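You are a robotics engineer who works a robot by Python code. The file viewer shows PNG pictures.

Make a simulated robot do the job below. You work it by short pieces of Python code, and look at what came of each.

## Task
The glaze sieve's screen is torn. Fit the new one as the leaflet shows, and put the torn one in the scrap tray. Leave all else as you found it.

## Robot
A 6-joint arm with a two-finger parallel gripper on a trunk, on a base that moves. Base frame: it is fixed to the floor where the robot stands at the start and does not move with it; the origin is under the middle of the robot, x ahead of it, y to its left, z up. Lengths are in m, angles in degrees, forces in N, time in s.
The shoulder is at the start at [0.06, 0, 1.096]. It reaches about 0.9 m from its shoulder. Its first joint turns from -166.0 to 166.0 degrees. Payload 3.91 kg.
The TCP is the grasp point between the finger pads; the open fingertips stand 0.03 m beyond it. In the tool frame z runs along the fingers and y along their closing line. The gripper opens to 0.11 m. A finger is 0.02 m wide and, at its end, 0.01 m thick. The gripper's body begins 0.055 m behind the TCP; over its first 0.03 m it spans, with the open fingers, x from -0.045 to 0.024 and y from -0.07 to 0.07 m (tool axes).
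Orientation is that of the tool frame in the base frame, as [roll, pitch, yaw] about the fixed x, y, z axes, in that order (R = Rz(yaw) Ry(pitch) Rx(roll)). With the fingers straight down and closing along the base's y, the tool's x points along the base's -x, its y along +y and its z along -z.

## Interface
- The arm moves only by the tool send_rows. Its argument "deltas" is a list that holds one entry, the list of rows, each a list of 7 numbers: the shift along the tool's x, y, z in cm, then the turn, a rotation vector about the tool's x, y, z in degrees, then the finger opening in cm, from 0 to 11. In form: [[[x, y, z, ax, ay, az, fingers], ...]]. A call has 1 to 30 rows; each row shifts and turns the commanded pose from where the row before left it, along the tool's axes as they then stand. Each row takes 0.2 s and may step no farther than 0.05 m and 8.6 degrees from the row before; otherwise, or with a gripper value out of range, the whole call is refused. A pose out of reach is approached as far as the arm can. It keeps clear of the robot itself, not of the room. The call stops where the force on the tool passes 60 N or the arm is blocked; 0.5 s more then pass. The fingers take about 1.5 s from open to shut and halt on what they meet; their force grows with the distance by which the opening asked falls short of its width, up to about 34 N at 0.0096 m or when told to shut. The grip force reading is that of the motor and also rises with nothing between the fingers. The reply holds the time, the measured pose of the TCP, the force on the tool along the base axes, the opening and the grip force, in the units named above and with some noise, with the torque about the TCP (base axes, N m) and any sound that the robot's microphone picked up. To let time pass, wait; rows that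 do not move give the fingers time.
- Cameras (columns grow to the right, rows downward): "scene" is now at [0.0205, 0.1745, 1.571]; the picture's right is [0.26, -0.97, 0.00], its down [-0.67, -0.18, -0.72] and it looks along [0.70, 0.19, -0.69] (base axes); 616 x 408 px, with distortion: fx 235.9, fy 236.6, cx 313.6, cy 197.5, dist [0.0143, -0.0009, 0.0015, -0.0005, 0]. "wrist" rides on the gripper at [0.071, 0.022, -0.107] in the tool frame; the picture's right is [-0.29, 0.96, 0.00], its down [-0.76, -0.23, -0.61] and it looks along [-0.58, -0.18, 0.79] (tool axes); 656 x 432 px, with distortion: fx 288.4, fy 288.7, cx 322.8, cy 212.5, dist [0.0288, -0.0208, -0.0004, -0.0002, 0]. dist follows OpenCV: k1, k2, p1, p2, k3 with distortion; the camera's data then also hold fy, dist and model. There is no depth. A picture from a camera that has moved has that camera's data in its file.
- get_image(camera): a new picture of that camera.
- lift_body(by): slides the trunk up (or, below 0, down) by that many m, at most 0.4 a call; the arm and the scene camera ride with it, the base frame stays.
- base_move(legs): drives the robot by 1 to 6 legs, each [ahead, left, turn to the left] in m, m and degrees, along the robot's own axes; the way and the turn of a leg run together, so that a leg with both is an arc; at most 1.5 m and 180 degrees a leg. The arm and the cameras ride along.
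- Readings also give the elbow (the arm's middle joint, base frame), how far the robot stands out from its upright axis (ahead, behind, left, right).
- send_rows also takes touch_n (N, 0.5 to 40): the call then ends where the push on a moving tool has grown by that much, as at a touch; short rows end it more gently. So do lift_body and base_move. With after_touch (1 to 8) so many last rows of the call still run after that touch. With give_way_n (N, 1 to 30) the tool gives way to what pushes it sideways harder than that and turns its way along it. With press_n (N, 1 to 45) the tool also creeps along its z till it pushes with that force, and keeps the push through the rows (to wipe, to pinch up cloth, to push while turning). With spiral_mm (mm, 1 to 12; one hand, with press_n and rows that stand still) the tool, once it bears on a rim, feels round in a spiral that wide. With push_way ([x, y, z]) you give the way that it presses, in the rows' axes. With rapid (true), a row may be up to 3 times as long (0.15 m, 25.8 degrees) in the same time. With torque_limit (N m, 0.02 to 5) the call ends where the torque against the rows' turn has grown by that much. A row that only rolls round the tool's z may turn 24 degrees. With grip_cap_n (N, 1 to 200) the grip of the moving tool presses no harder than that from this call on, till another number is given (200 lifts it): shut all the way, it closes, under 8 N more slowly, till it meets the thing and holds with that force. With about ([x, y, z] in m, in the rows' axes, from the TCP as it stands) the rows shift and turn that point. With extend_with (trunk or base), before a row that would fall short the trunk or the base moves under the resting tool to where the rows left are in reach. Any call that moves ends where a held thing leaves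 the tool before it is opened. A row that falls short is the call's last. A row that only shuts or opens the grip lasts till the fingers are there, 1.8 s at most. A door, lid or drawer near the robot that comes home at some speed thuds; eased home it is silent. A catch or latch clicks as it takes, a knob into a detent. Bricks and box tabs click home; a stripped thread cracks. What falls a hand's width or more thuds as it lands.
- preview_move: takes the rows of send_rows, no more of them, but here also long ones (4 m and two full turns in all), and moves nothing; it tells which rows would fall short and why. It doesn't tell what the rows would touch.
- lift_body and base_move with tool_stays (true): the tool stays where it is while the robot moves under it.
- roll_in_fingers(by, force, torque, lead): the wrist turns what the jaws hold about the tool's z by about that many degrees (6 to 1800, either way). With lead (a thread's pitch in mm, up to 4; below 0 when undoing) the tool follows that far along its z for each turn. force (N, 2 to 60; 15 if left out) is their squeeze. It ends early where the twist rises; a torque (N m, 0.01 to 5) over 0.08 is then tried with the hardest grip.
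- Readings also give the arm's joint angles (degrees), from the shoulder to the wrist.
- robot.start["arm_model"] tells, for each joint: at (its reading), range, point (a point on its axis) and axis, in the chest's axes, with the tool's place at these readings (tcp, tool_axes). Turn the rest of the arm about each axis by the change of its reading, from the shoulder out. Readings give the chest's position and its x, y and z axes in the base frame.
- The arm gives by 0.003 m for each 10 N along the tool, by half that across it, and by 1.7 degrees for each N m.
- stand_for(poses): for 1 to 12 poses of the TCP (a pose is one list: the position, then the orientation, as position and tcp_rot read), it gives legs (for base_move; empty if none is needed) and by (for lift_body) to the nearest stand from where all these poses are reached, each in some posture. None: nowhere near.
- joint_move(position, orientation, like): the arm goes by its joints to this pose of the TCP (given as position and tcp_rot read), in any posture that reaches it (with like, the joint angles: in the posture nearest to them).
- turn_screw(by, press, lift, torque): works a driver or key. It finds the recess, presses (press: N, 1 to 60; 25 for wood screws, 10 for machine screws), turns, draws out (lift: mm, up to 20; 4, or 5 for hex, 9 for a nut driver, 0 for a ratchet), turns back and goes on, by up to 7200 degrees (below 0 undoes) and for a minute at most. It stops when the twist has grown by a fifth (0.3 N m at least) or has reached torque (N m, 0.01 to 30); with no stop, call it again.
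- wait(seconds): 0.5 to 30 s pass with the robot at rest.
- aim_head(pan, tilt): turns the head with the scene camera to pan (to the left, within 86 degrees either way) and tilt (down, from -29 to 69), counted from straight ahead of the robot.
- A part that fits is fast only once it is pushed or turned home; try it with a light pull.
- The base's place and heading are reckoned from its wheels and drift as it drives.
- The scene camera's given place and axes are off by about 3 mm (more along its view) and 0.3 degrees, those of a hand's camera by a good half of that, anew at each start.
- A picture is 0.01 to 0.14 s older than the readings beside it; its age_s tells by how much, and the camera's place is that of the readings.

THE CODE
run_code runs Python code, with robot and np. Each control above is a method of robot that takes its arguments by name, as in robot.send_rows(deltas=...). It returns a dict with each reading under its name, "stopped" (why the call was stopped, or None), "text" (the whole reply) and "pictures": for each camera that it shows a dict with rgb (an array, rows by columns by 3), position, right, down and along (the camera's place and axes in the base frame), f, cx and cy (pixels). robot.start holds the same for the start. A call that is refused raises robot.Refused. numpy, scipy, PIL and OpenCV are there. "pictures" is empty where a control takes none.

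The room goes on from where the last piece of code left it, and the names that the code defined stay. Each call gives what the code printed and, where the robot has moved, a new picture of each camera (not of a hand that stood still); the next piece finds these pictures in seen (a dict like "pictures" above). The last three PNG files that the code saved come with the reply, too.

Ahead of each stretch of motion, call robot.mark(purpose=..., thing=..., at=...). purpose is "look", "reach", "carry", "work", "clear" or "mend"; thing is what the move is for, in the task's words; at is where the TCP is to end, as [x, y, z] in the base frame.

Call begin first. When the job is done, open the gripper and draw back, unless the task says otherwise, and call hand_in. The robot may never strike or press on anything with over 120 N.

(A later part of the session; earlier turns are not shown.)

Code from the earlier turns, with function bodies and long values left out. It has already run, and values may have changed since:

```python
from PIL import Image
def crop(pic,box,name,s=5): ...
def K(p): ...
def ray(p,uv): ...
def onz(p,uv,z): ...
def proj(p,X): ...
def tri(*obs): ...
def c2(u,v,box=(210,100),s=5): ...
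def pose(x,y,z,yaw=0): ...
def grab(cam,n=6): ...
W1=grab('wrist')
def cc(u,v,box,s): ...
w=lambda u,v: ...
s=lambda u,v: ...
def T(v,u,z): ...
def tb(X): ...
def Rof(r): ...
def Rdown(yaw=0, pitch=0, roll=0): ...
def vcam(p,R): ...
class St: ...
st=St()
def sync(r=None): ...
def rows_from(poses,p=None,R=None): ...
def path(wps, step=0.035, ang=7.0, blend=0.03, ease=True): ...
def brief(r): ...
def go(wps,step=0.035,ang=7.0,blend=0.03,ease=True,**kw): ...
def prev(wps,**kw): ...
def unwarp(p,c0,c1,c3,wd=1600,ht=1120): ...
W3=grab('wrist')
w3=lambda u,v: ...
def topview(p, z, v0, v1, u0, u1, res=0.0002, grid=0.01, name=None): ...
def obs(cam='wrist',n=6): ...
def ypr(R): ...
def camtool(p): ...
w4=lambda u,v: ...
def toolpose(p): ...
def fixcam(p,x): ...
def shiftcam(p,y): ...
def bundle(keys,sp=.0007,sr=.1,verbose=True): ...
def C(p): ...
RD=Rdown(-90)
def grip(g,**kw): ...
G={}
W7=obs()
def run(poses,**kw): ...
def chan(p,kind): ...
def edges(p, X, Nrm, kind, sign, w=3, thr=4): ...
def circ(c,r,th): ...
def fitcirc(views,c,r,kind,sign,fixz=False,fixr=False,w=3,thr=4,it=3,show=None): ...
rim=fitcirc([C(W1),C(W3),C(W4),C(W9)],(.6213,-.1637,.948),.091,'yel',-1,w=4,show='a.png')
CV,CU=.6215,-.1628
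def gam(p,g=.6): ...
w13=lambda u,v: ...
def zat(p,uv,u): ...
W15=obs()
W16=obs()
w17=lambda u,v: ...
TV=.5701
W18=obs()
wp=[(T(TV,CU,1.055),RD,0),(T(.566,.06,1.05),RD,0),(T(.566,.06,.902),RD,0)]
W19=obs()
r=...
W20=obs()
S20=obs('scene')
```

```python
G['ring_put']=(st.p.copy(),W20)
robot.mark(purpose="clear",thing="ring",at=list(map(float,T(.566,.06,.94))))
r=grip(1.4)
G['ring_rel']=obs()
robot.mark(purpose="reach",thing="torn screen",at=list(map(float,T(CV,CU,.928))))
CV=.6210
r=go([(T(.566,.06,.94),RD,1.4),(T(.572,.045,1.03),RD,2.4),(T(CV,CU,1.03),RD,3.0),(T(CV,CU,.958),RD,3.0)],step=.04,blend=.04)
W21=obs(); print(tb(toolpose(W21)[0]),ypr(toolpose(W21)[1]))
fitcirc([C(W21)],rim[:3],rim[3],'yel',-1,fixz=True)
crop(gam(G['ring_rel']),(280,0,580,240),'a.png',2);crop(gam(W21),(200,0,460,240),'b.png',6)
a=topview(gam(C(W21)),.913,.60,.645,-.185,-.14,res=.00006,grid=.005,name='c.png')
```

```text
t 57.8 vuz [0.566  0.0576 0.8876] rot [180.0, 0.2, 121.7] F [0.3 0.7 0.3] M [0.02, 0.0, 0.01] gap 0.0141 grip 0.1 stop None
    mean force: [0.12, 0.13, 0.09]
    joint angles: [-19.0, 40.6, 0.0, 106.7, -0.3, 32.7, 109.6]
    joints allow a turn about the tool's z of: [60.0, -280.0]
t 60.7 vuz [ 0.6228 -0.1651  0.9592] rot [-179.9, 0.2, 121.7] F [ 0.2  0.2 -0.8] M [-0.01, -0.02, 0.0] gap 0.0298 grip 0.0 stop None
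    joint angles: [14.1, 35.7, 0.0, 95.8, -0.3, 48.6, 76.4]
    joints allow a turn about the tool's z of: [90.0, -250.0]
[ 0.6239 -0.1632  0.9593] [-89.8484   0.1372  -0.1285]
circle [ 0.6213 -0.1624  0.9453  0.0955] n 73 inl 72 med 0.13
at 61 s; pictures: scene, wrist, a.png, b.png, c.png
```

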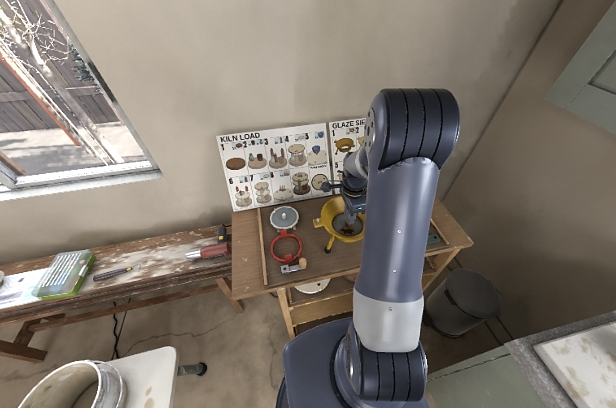

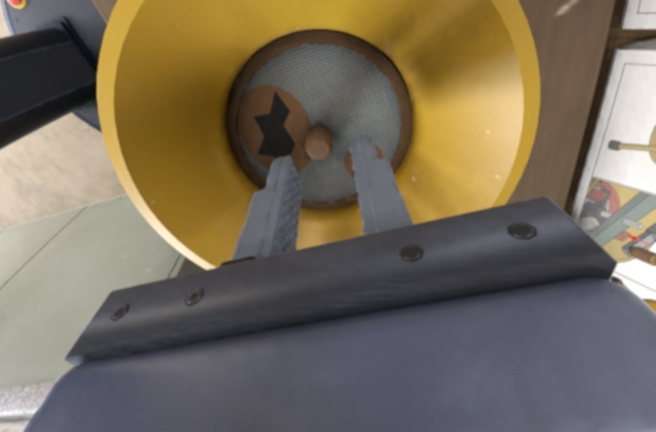

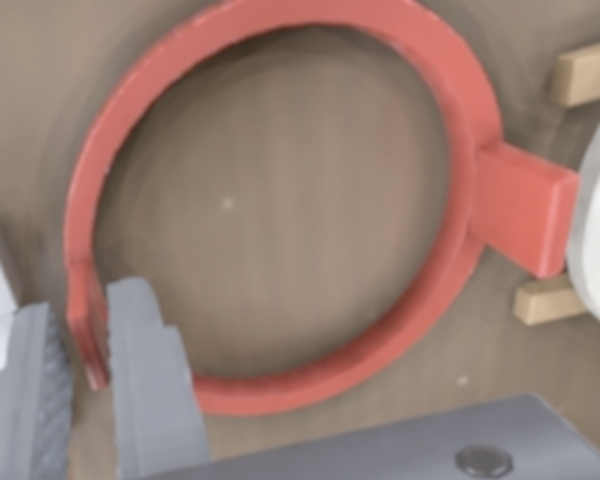

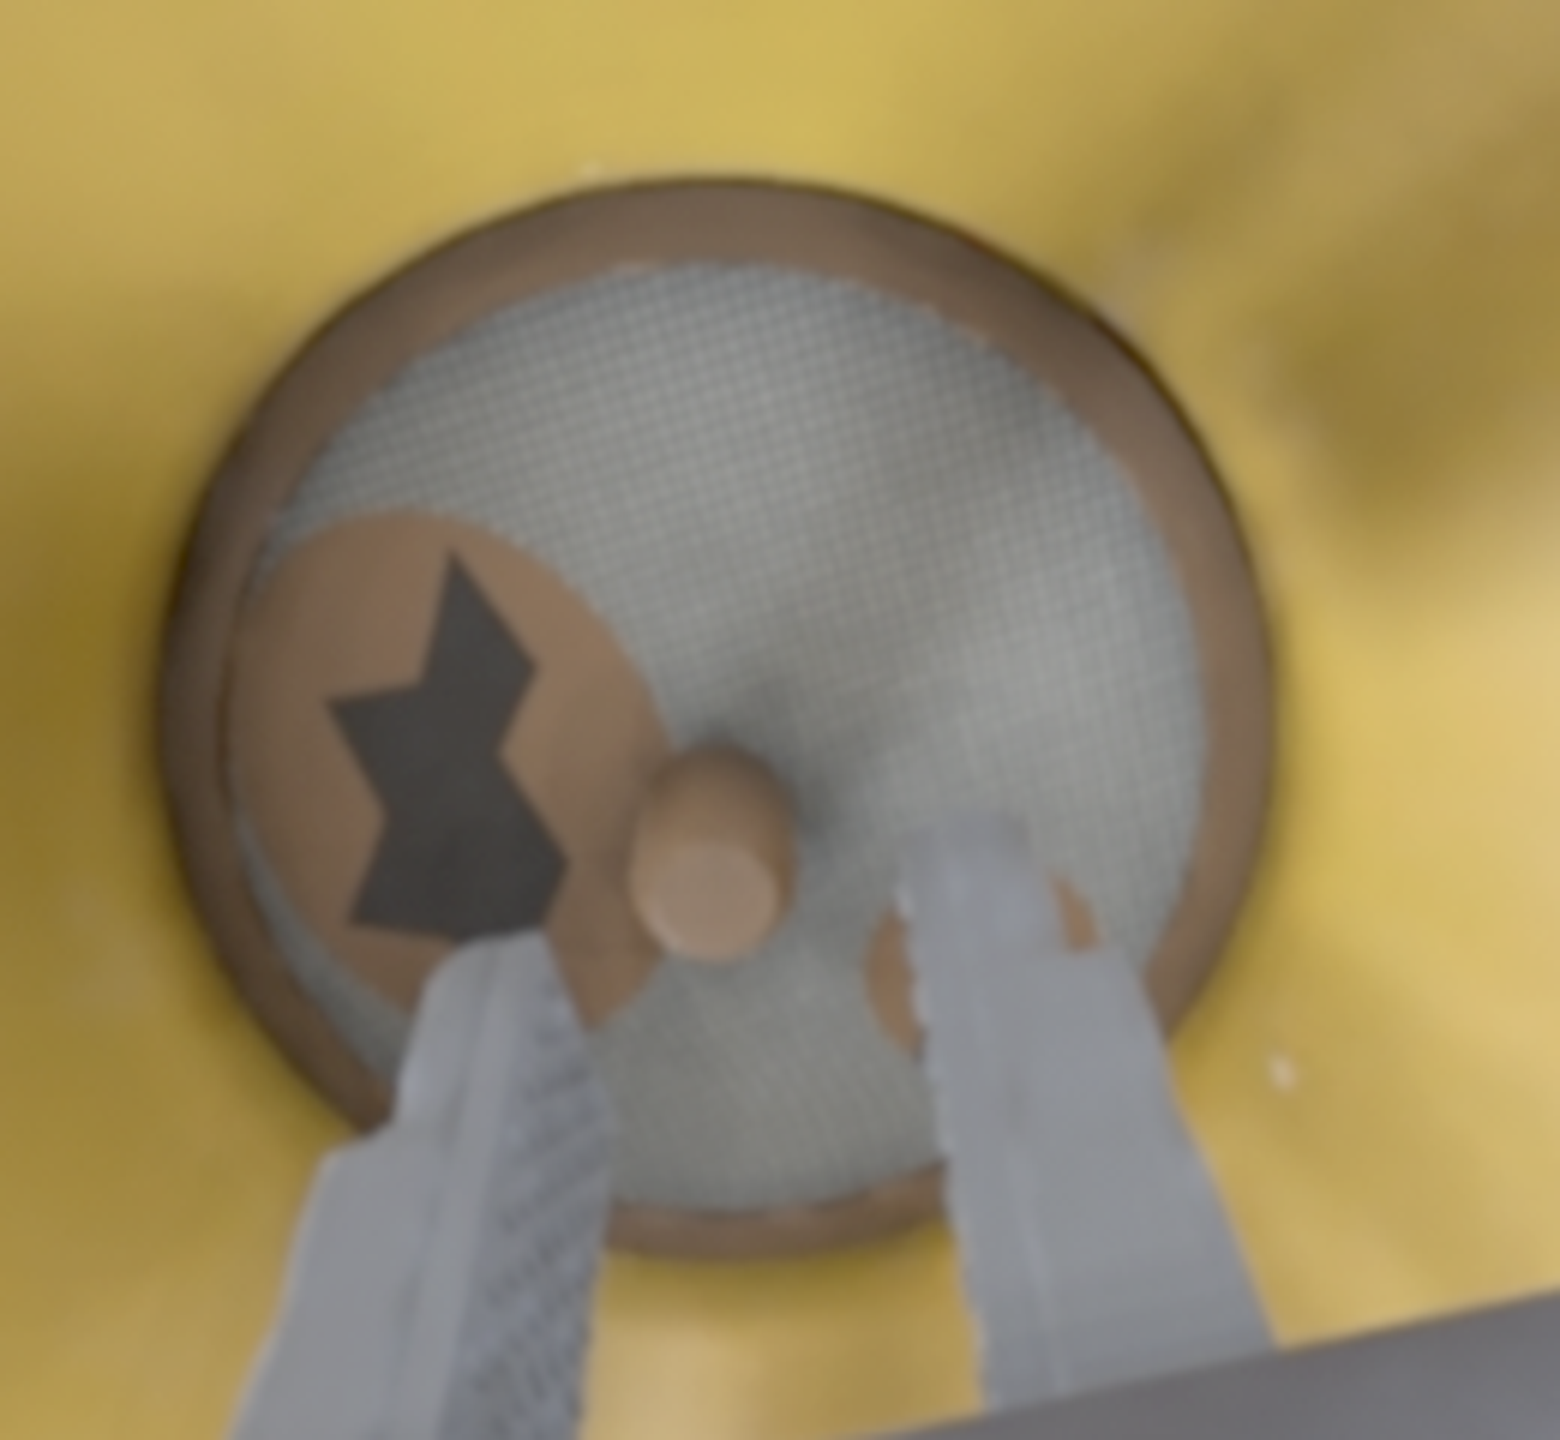

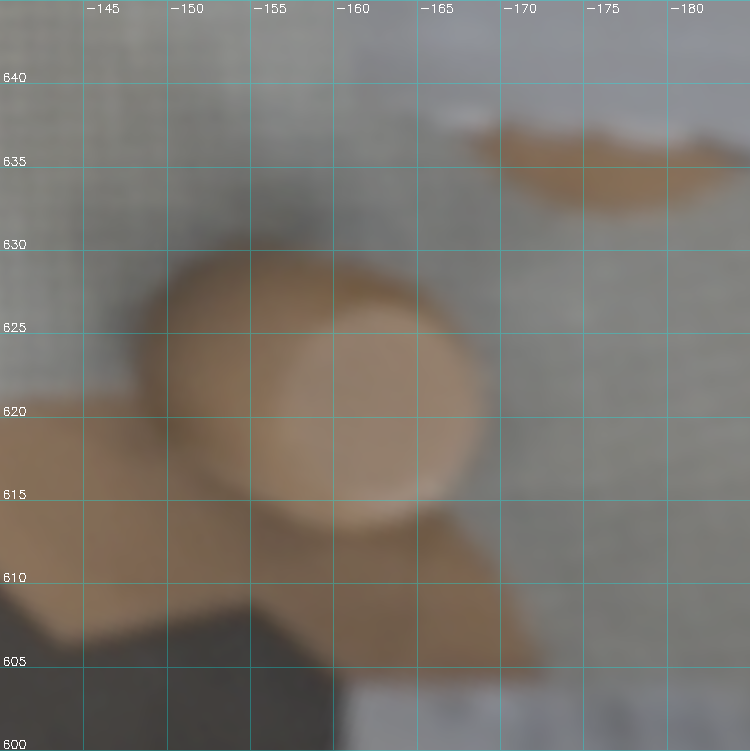

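```python
SV=.6176
r=go([(T(SV,CU,.9275),RD,2.6)],step=.016)
G['old_open']=obs()
print(tb(toolpose(G['old_open'])[0])); fitcirc([C(G['old_open'])],rim[:3],rim[3],'yel',-1,fixz=True)
r=grip(0)
G['old']=obs(); G['old_cmd']=st.p.copy(); print(tb(toolpose(G['old'])[0]),ypr(toolpose(G['old'])[1]))
fitcirc([C(G['old'])],rim[:3],rim[3],'yel',-1,fixz=True)
robot.mark(purpose="carry",thing="torn screen",at=list(map(float,T(.745,-.425,.87))))
if 0.011<r['finger_gap']<0.018:
    r=go([(T(SV,CU,.953),RD,0)],step=.005,ease=False,touch_n=10)
W22=obs(); print(tb(toolpose(W22)[0]),ypr(toolpose(W22)[1]))
fitcirc([C(W22)],rim[:3],rim[3],'yel',-1,fixz=True)
crop(gam(G['old']),(190,10,460,260),'a.png',4);crop(gam(W22),(190,10,460,260),'b.png',4)
```

```text
t 61.8 vuz [ 0.6164 -0.1644  0.9289] rot [-179.9, 0.3, 121.7] F [-0.6 -0.2  0.3] M [-0.03, 0.02, -0.01] gap 0.027 grip 0.0 stop None
    joint angles: [14.2, 38.7, 0.0, 97.8, -0.4, 43.4, 76.4]
    joints allow a turn about the tool's z of: [90.0, -250.0]
[ 0.6174 -0.1631  0.9299]
circle [ 0.6206 -0.1649  0.9453  0.0976] n 51 inl 51 med 0.18
t 62.6 vuz [ 0.6194 -0.1657  0.9303] rot [179.9, 0.3, 121.8] F [ 5.3 -0.8  1. ] M [0.0, -0.03, 0.01] gap 0.0143 grip 34.2 stop None
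    mean force: [2.21, 1.29, 0.47]
    joint angles: [14.2, 38.7, 0.0, 97.5, -0.4, 43.5, 76.3]
    joints allow a turn about the tool's z of: [90.0, -250.0]
[ 0.619  -0.1647  0.9301] [-89.7257  -0.1134  -0.318 ]
circle [ 0.6199 -0.1643  0.9453  0.0961] n 51 inl 50 med 0.19
t 64.2 vuz [ 0.6179 -0.1636  0.9543] rot [-179.8, 0.3, 121.7] F [-0.4  0.6 -0.5] M [0.0, 0.01, 0.01] gap 0.0143 grip 33.7 stop None
    joint angles: [14.1, 35.6, 0.0, 97.2, -0.4, 47.3, 76.4]
    joints allow a turn about the tool's z of: [90.0, -250.0]
[ 0.618  -0.1635  0.9536] [-89.8343   0.2452  -0.3199]
circle [ 0.6216 -0.1641  0.9453  0.0955] n 68 inl 67 med 0.18
at 64 s; pictures: scene, wrist, a.png, b.png
```

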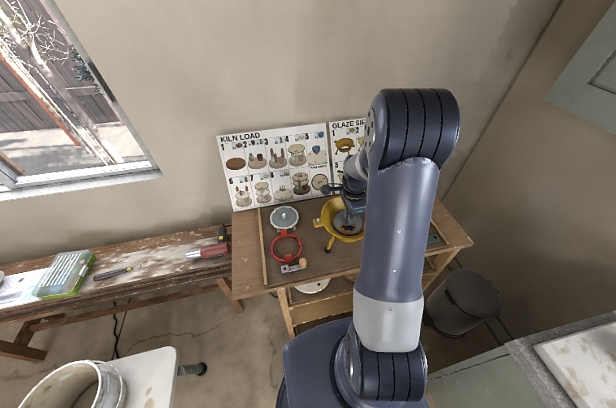

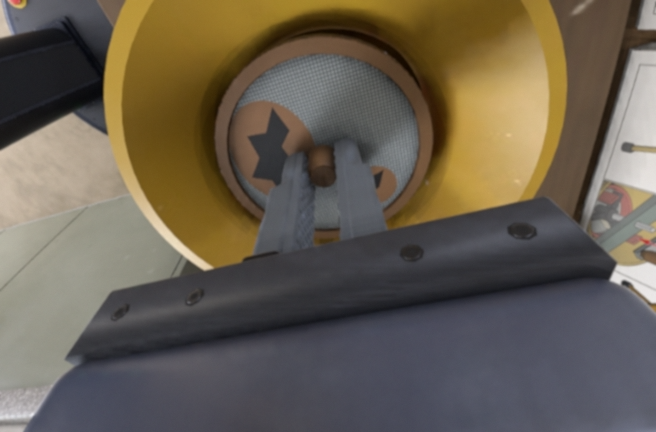

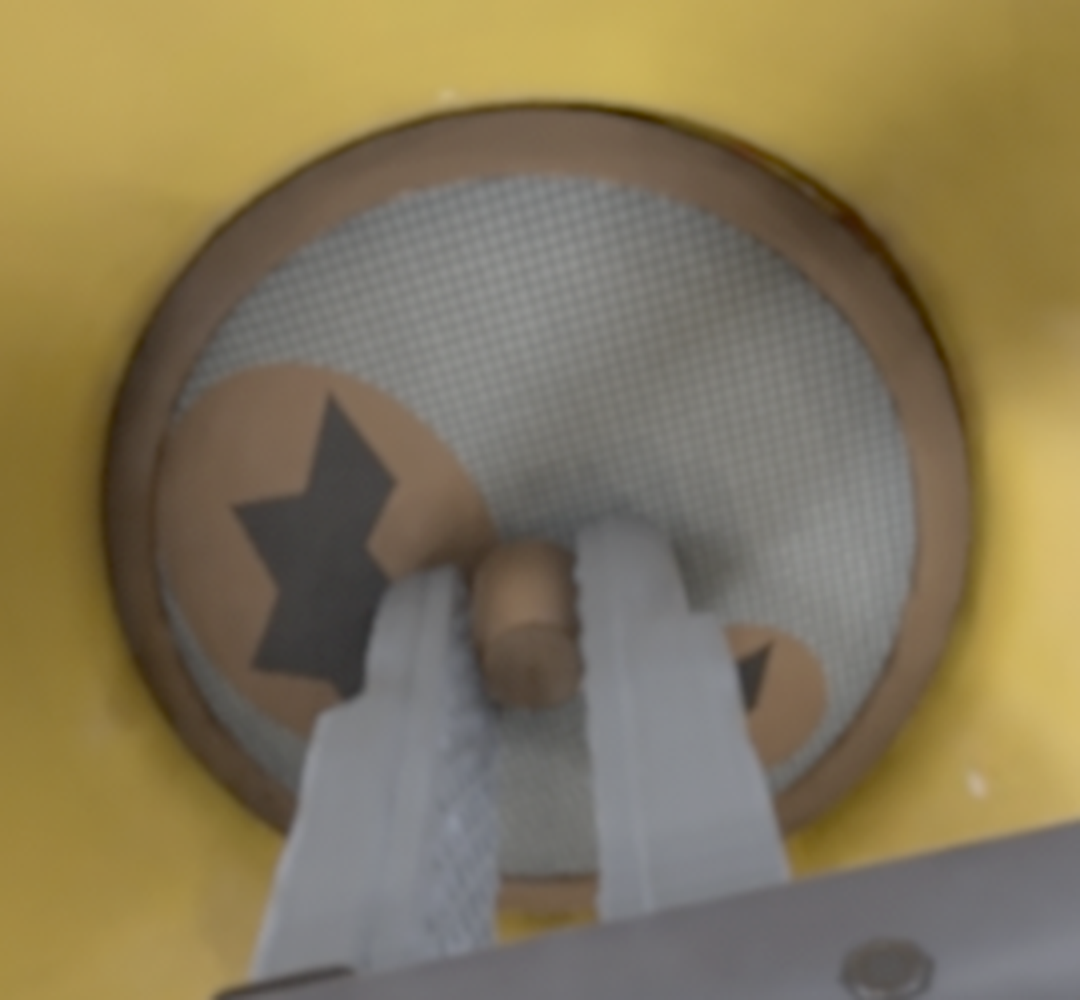

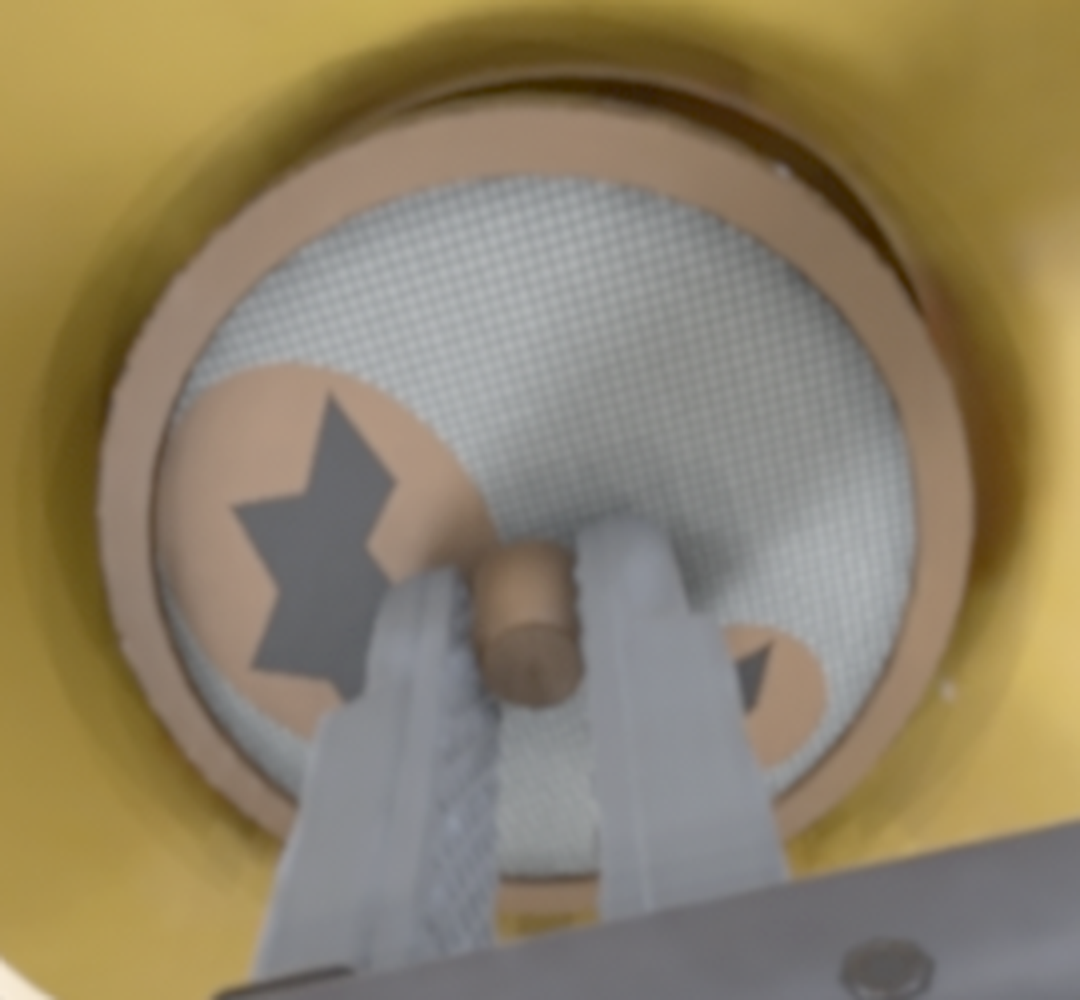

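```python
print(fitcirc([C(W22)],(.618,-.1635,.922),.055,'lum',-1,fixz=True,thr=2))
ims=[]
for z in [.85,.86]:
    ims.append(np.hstack([topview(gam(p),z,.65,.84,-.52,-.33,res=.00035,grid=.01) for p in [C(W1),C(W15),C(W3)]]))
Image.fromarray(np.vstack(ims)).save('a.png')
crop(gam(S20),(365,175,445,260),'b.png',10)
```

```text
circle [ 0.6176 -0.163   0.922   0.0557] n 156 inl 130 med 0.28
[ 0.6176 -0.163   0.922   0.0557]
at 64 s; pictures: a.png, b.png
```

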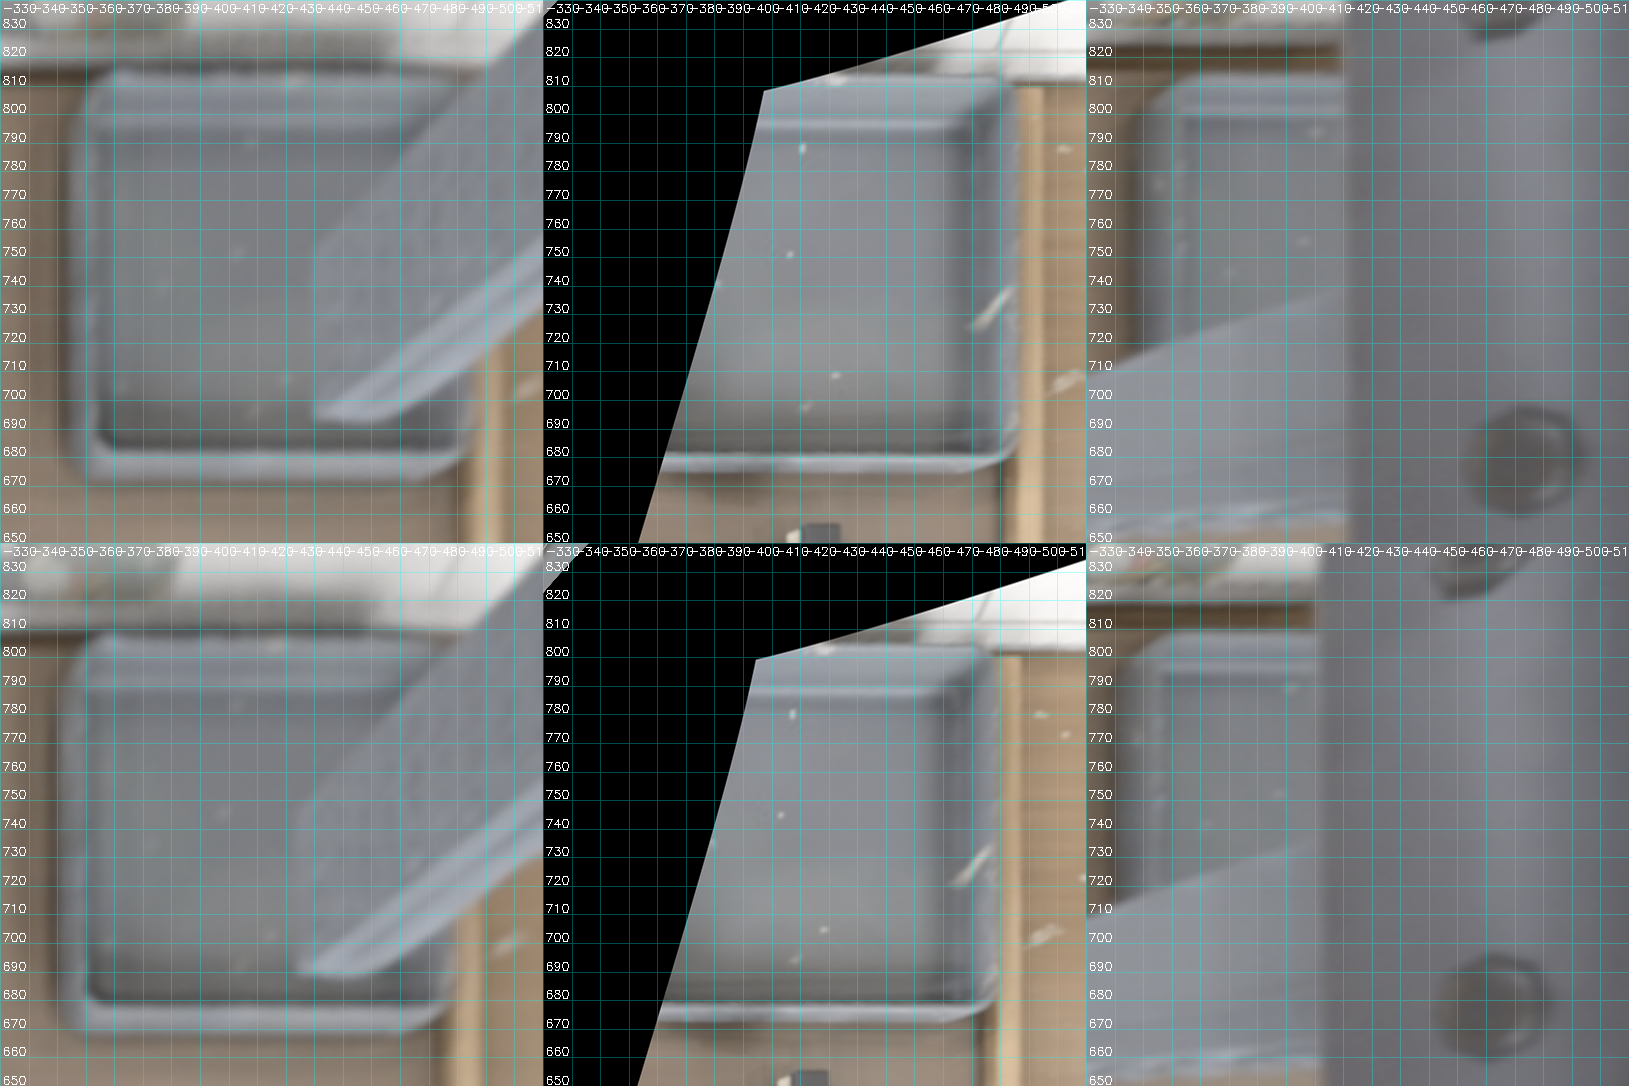

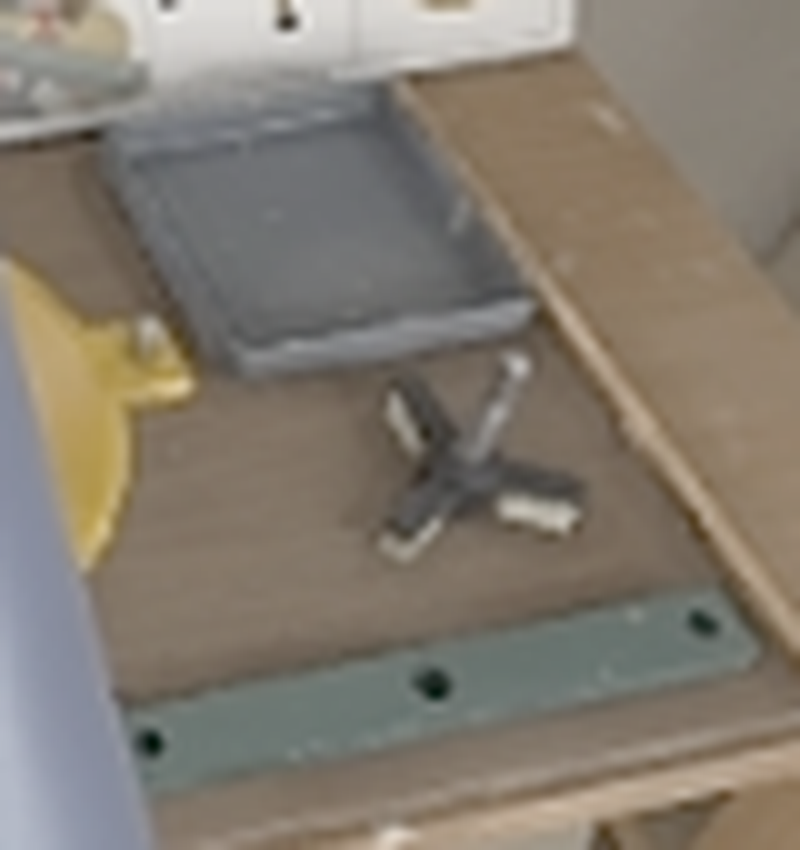

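```python
wp=[(T(SV,CU,1.035),RD,0),(T(.7465,-.4268,1.025),RD,0),(T(.7465,-.4268,.895),RD,0)]
prev(wp)
r=go(wp,step=.04,blend=.035)
W23=obs()
if not r['stopped']: r=go([(T(.7465,-.4268,.86),RD,0)],step=.004,ease=False,touch_n=2.5)
W24=obs(); print(tb(toolpose(W24)[0]),ypr(toolpose(W24)[1]),tb(st.p))
crop(gam(W24),(150,0,500,260),'b.png',4)
```

```text
every row is in reach
t 68.0 vuz [ 0.7456 -0.4294  0.8969] rot [179.9, 0.0, 121.7] F [-0.1 -0.2 -0.3] M [0.03, -0.03, 0.03] gap 0.0143 grip 34.4 stop None
    joint angles: [35.0, 70.9, 0.0, 38.7, 0.0, 70.1, 55.4]
    joints allow a turn about the tool's z of: [110.0, -220.0]
t 70.1 vuz [ 0.7479 -0.4283  0.874 ] rot [179.9, 0.0, 121.7] F [-0.4  0.1  0.7] M [-0.04, 0.0, 0.0] gap 0.0143 grip 34.1 stop stopped in row 8: the force on the tool changed by as much as was asked; the commanded pose now lies on the row's line, as far along as the tool got
    joint angles: [34.8, 73.3, 0.0, 37.9, 0.0, 68.5, 55.5]
    joints allow a turn about the tool's z of: [110.0, -220.0]
    stopped in row 8: the force on the tool changed by as much as was asked; the commanded pose now lies on the row's line, as far along as the tool got
[ 0.7479 -0.43    0.8736] [-89.8466  -0.0317  -0.0648] [ 0.7465 -0.4268  0.8738]
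at 70 s; pictures: scene, wrist, b.png
```

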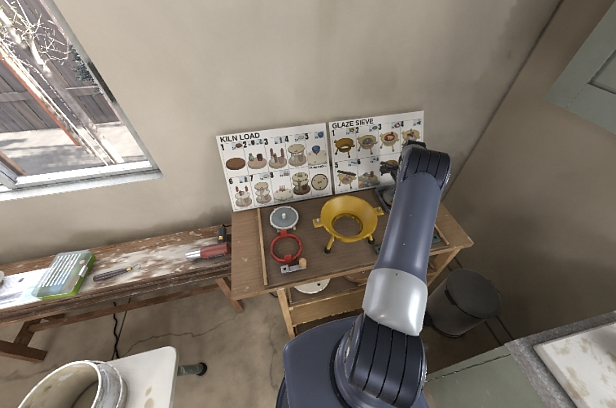

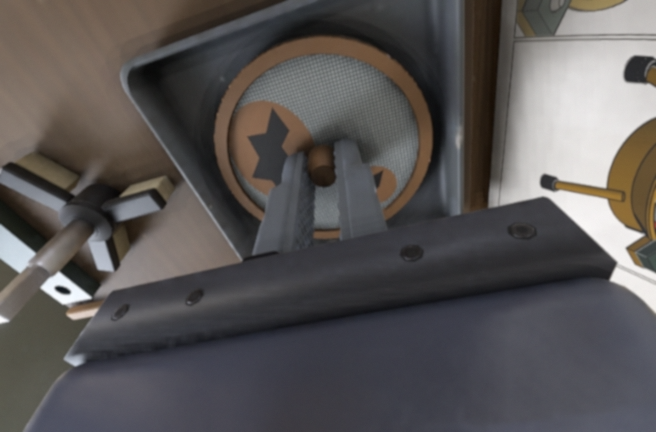

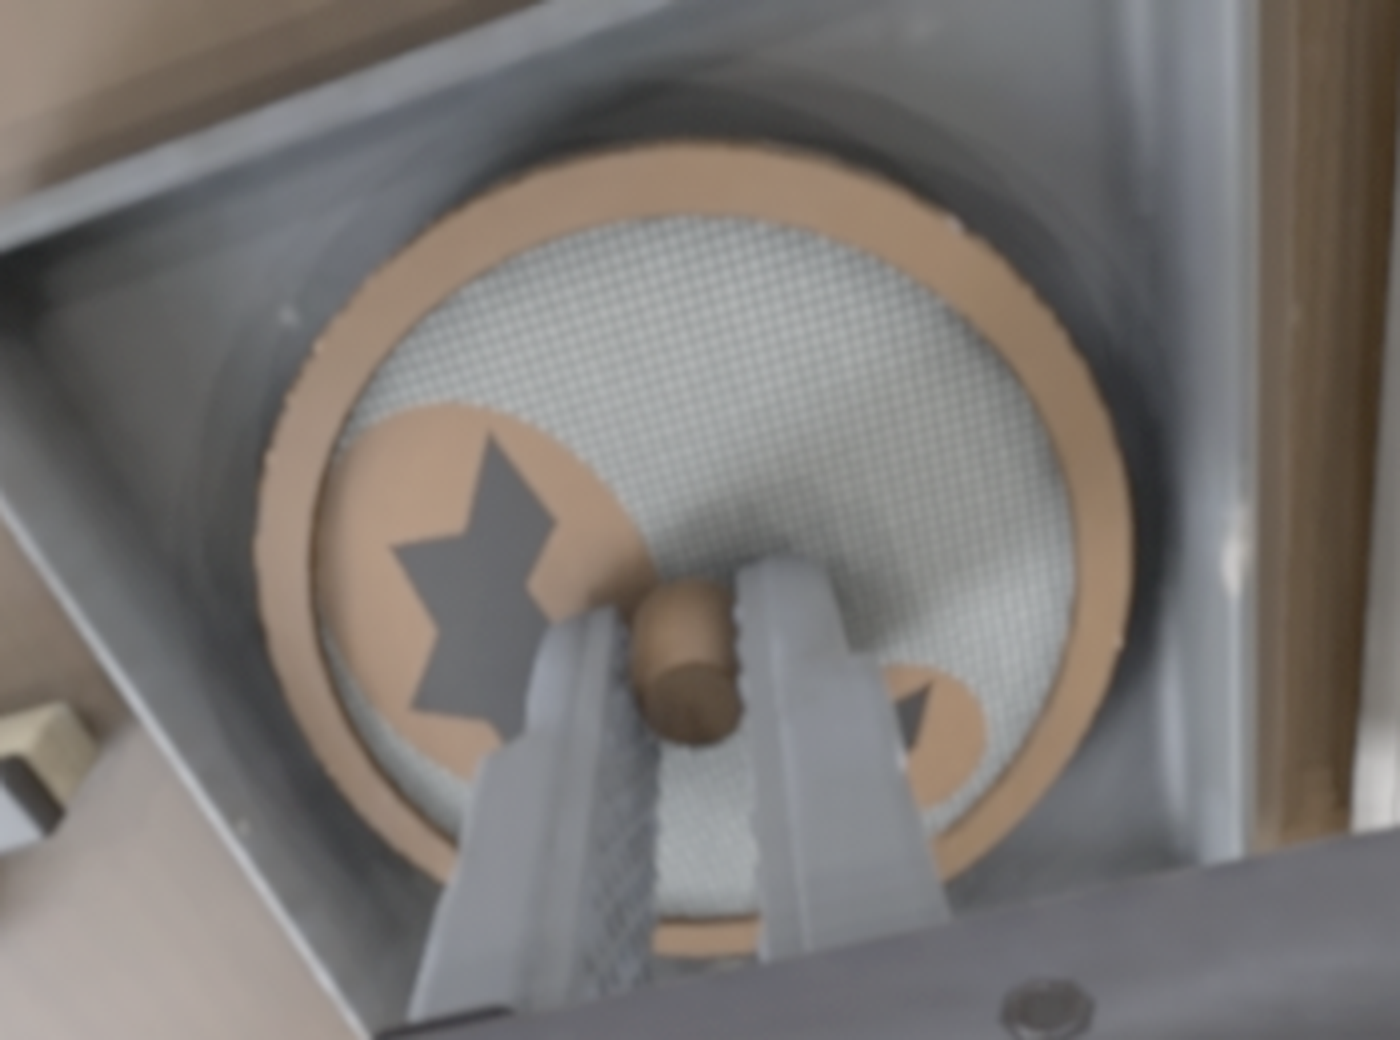

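```python
S24=obs('scene')
ns=fitcirc([C(W1),C(W19),C(W20)],(.744,.046,.846),.0495,'lum',1,w=4,thr=4,show='c.png')
robot.mark(purpose="clear",thing="torn screen",at=list(map(float,T(.7465,-.4268,.93))))
r=grip(3.0)
NV,NU=float(ns[0]),float(ns[1])+.001
assert abs(NV-.745)<.006 and abs(NU-.047)<.006
robot.mark(purpose="reach",thing="new screen",at=list(map(float,T(NV,NU,.878))))
r=go([(T(.7465,-.4268,.93),RD,3.0),(T(.742,-.39,1.02),RD,3.0),(T(NV,NU,1.02),RD,3.0),(T(NV,NU,.93),RD,3.0)],step=.045,blend=.06)
r=go([(T(NV,NU,.912),RD,3.0)],step=.01,ease=False)
W25=obs(); print(tb(toolpose(W25)[0]),ypr(toolpose(W25)[1]))
crop(W25,(200,0,460,240),'b.png',6); crop(gam(S24),(300,180,400,270),'a.png',10)
```

```text
circle [0.7467 0.0462 0.8452 0.0484] n 316 inl 169 med 0.66
t 70.6 vuz [ 0.7465 -0.4279  0.8731] rot [-180.0, 0.0, 121.7] F [-0.1  1.2 -0.3] M [0.0, 0.0, 0.02] gap 0.0304 grip 0.0 stop None
    mean force: [-0.1, 0.04, -0.11]
    joint angles: [34.8, 73.1, 0.0, 38.3, -0.1, 68.4, 55.6]
    joints allow a turn about the tool's z of: [110.0, -220.0]
t 74.5 vuz [0.7434 0.0466 0.9285] rot [-180.0, 0.1, 121.7] F [-0.6 -0.4 -0.4] M [0.0, 0.02, -0.02] gap 0.0304 grip 0.1 stop None
    joint angles: [-11.5, 53.0, 0.0, 69.3, -0.2, 57.7, 101.9]
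    joints allow a turn about the tool's z of: [70.0, -270.0]
t 75.9 vuz [0.7463 0.0462 0.9105] rot [-180.0, 0.0, 121.7] F [-0.8  0.2  0.4] M [0.0, -0.01, 0.01] gap 0.0304 grip 0.1 stop None
    joint angles: [-11.3, 54.8, 0.0, 69.5, -0.1, 55.7, 101.7]
    joints allow a turn about the tool's z of: [70.0, -270.0]
[0.7469 0.0456 0.9097] [-89.8836  -0.0597  -0.0893]
at 76 s; pictures: scene, wrist, c.png, b.png, a.png
```

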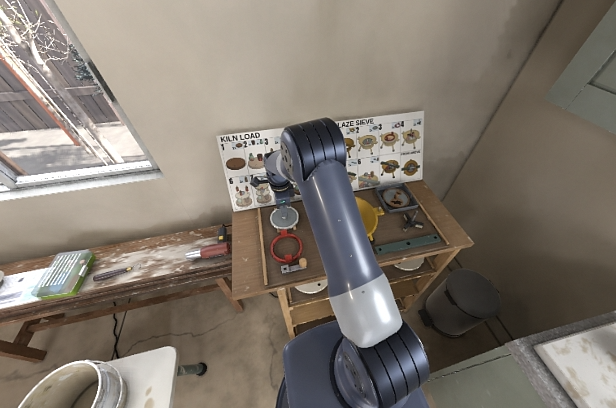

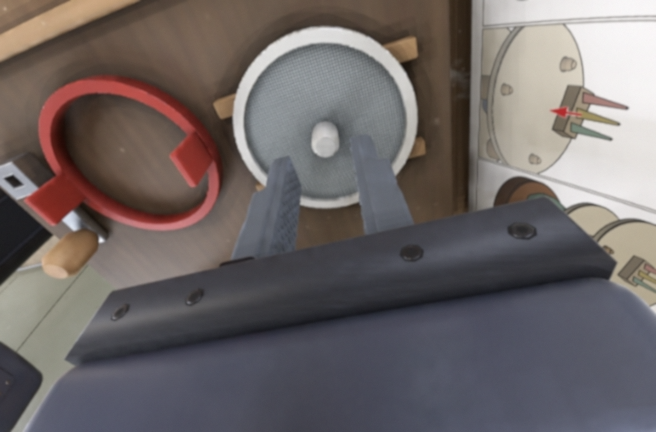

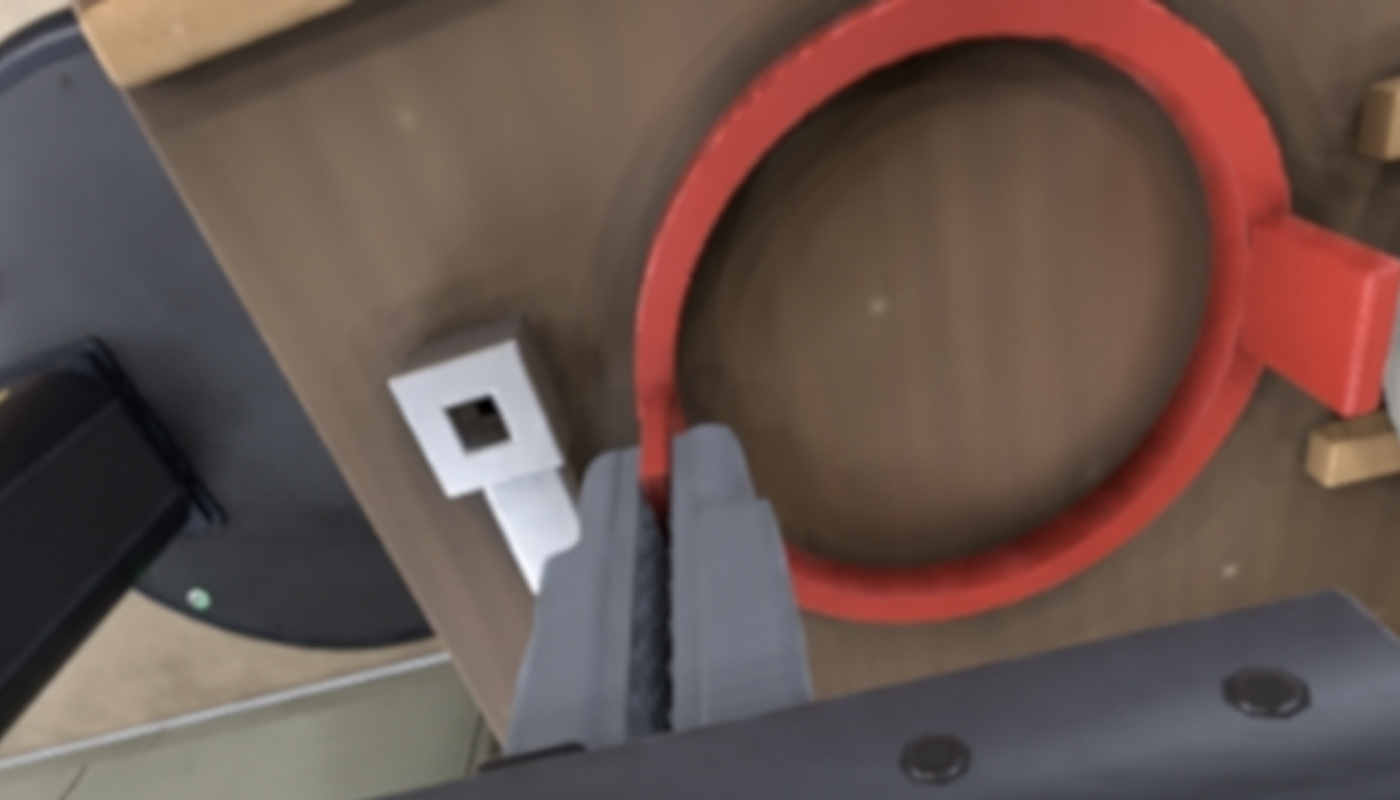

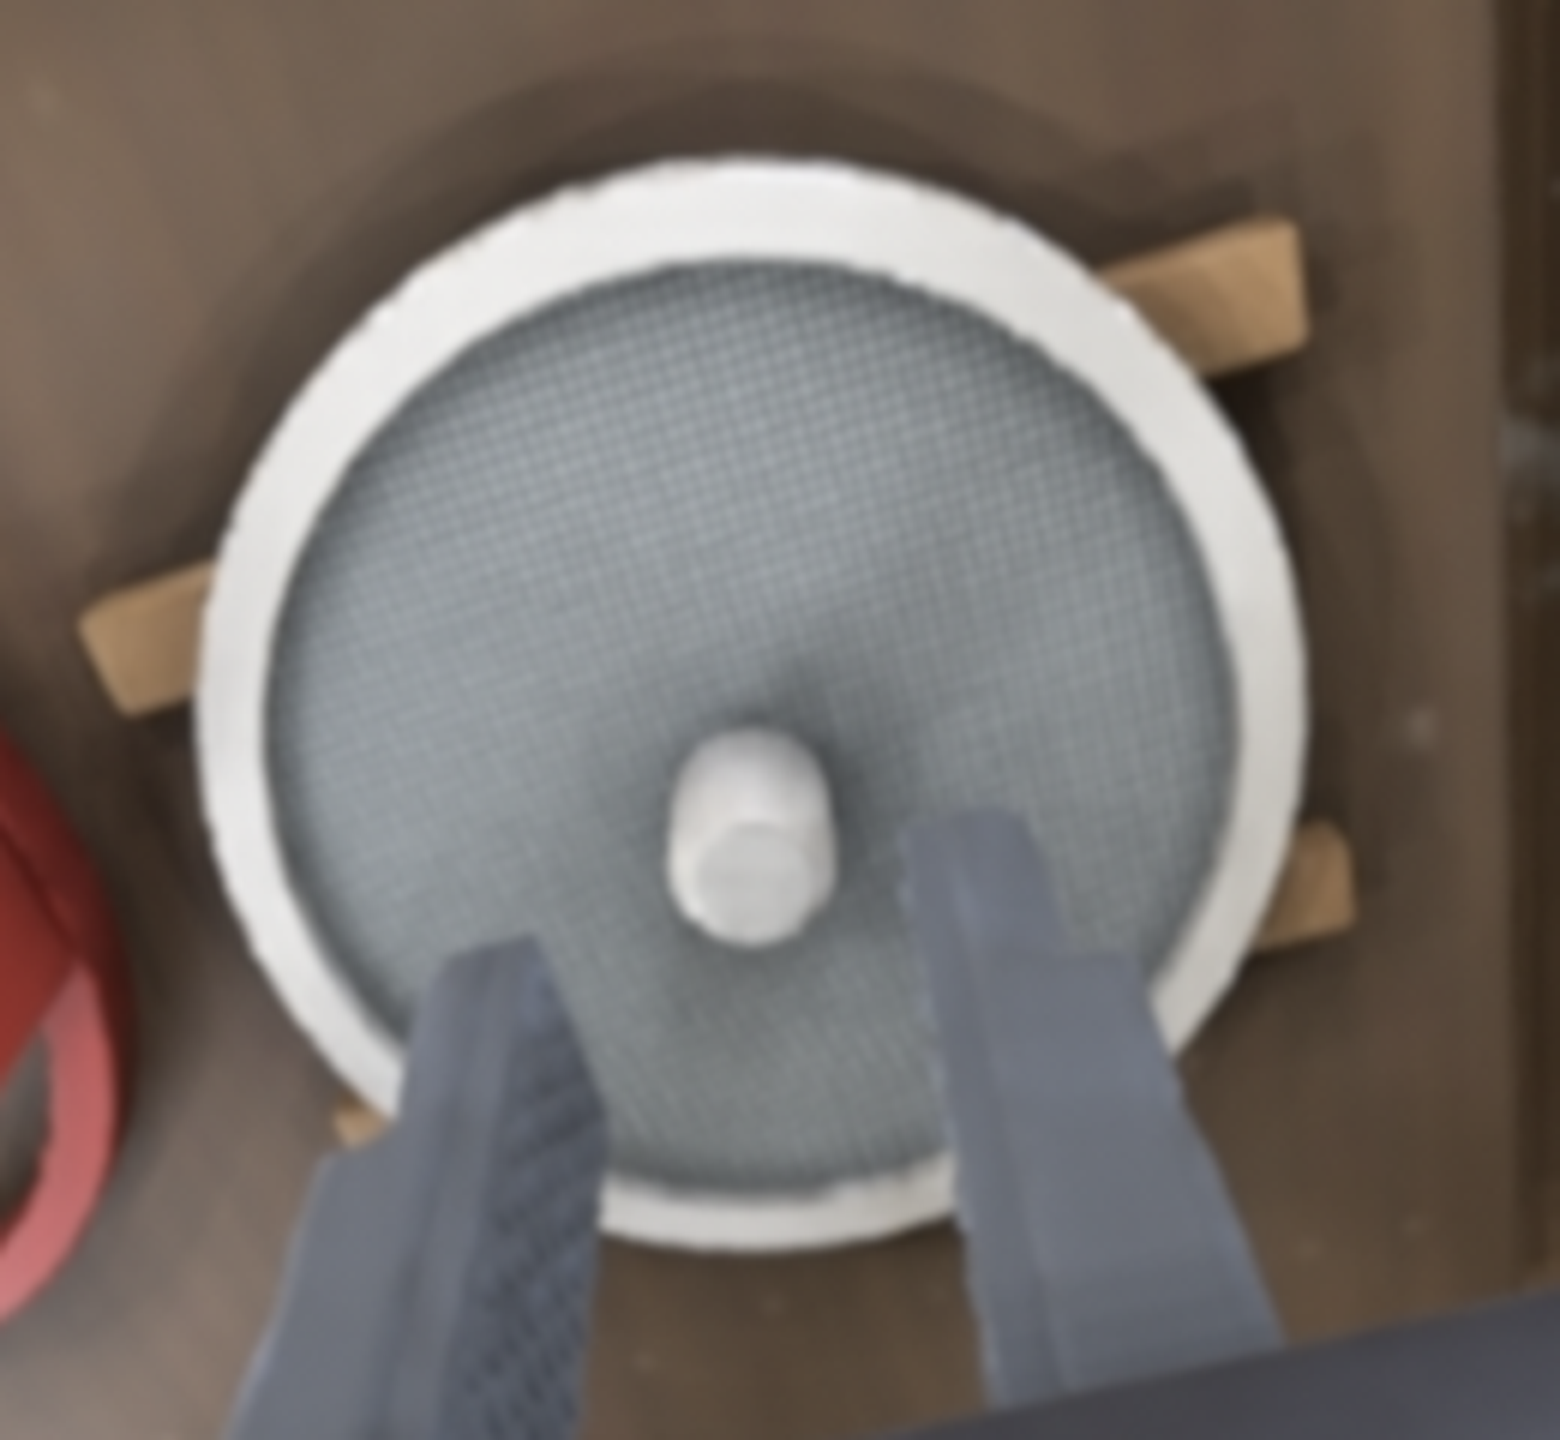

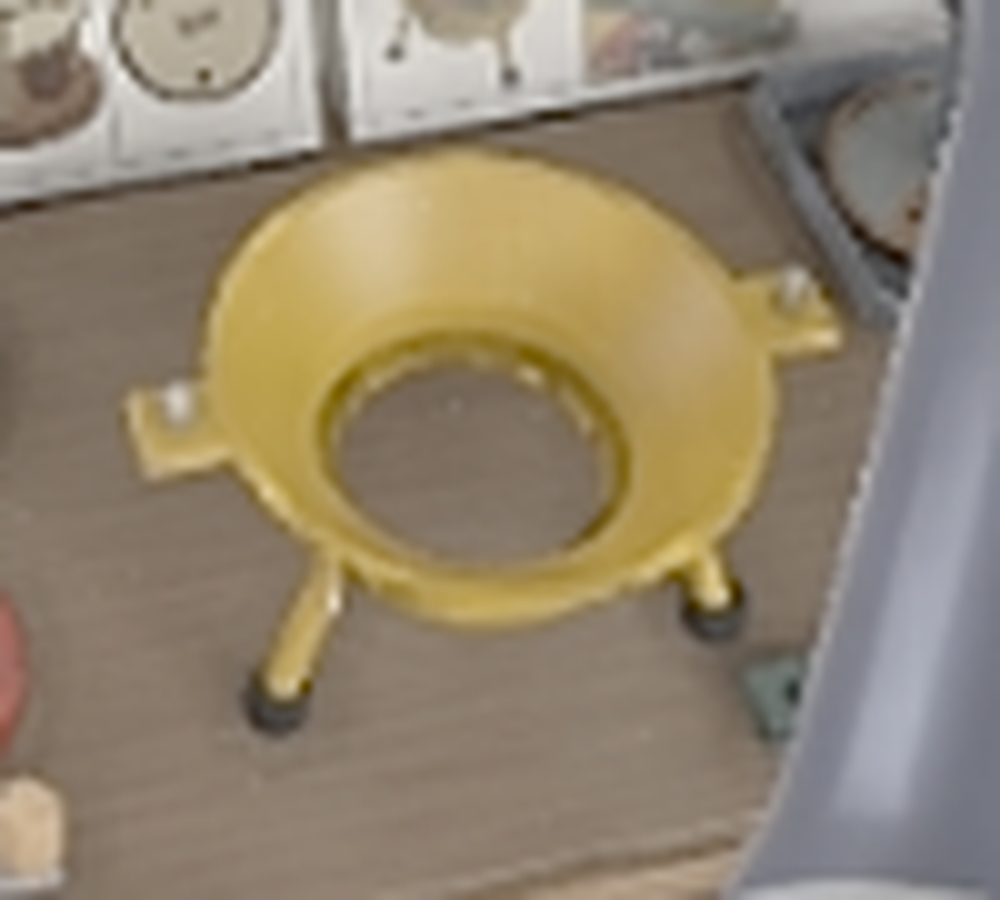

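```python
tp=tb(toolpose(W25)[0])
n1=fitcirc([C(W25)],(.7467,.0462,.8452),.0557,'lum',-1,fixr=True,thr=8); print(n1[:3]-tp)
n2=fitcirc([C(W25),C(W20),C(W19)],(.7467,.0462,.8452),.0557,'lum',-1,thr=8); print(n2[:3]-tp)
o1=fitcirc([C(W24)],tb(toolpose(W24)[0])-[0,0,.0316],.0557,'red',-1,fixr=True,thr=3); print(o1[:3]-tb(toolpose(W24)[0]))
print('pin',zat(C(W25),cc(752,880,(200,0),6),n1[1]))
```

```text
circle [0.7476 0.0463 0.8455 0.0557] n 151 inl 146 med 0.2
[ 0.0007  0.0007 -0.0643]
circle [0.7475 0.0461 0.8452 0.0558] n 260 inl 197 med 0.23
[ 0.0006  0.0004 -0.0646]
circle [ 0.7476 -0.429   0.8425  0.0557] n 146 inl 135 med 0.21
[-0.0003  0.001  -0.0311]
pin [0.7476 0.0463 0.8617]
at 76 s; pictures: none, as the robot has not moved
```

```python
NV+=.0006;NU+=.0005
r=go([(T(NV,NU,.8788),RD,2.6)],step=.012)
r=grip(0)
G['new']=obs(); tp=tb(toolpose(G['new'])[0]); print(tp)
n1=fitcirc([C(G['new'])],tp-[0,0,.0313],.0557,'lum',-1,fixr=True,thr=8); print(n1[:3]-tp)
assert .012<r['finger_gap']<.017
CV,CU=.6213,-.1628
robot.mark(purpose="carry",thing="new screen",at=list(map(float,T(CV,CU,.929))))
r=go([(T(NV,NU,1.035),RD,0),(T(CV,CU,1.035),RD,0),(T(CV,CU,.97),RD,0)],step=.04,blend=.035)
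r=go([(T(CV,CU,.952),RD,0)],step=.009,ease=False)
W26=obs(); tp=tb(toolpose(W26)[0]); print(tp,ypr(toolpose(W26)[1]))
n1=fitcirc([C(W26)],tp-[0,0,.0313],.0557,'yel',1,fixr=True,thr=8); print('screen-tool',n1[:3]-tp)
b1=fitcirc([C(W26)],rim[:3],rim[3],'yel',-1,fixr=True); print('bowl-tool',b1[:3]-tp)
crop(W26,(190,10,460,260),'b.png',4)
```

```text
t 77.1 vuz [0.7464 0.0453 0.878 ] rot [-179.9, 0.2, 121.7] F [-0.1  0.2 -0.1] M [-0.02, 0.0, 0.02] gap 0.0267 grip 0.1 stop None
    joint angles: [-11.3, 58.5, 0.0, 69.0, -0.2, 52.6, 101.8]
    joints allow a turn about the tool's z of: [70.0, -270.0]
t 77.8 vuz [0.7467 0.0467 0.8785] rot [-179.9, 0.3, 121.7] F [ 0.2 -0.1  0.4] M [0.0, -0.04, 0.0] gap 0.0144 grip 34.2 stop None
    mean force: [-0.08, -0.08, 0.21]
    joint angles: [-11.4, 58.5, 0.0, 68.9, -0.3, 52.7, 101.9]
    joints allow a turn about the tool's z of: [70.0, -270.0]
[0.7478 0.0457 0.8762]
circle [0.7474 0.0451 0.8446 0.0557] n 154 inl 127 med 0.2
[-0.0004 -0.0007 -0.0315]
t 80.9 vuz [ 0.6247 -0.1663  0.9696] rot [-179.9, 0.3, 121.7] F [ 0.3 -0.7 -0.2] M [-0.02, 0.0, -0.01] gap 0.0144 grip 33.9 stop None
    joint angles: [14.2, 34.5, 0.0, 95.3, -0.3, 50.2, 76.4]
    joints allow a turn about the tool's z of: [90.0, -250.0]
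t 81.6 vuz [ 0.6223 -0.165   0.9511] rot [-179.8, 0.2, 121.7] F [-0.6  0.  -0.6] M [-0.01, 0.0, 0.0] gap 0.0144 grip 33.9 stop None
    joint angles: [14.1, 36.5, 0.0, 96.2, -0.4, 47.4, 76.5]
    joints allow a turn about the tool's z of: [90.0, -250.0]
[ 0.6225 -0.1632  0.9502] [-89.8241   0.2725  -0.1703]
circle [ 0.6221 -0.1632  0.9202  0.0557] n 62 inl 59 med 0.29
screen-tool [-0.0004 -0.     -0.03  ]
circle [ 0.621  -0.1628  0.9449  0.0954] n 65 inl 63 med 0.22
bowl-tool [-0.0015  0.0003 -0.0052]
at 82 s; pictures: scene, wrist, b.png
```

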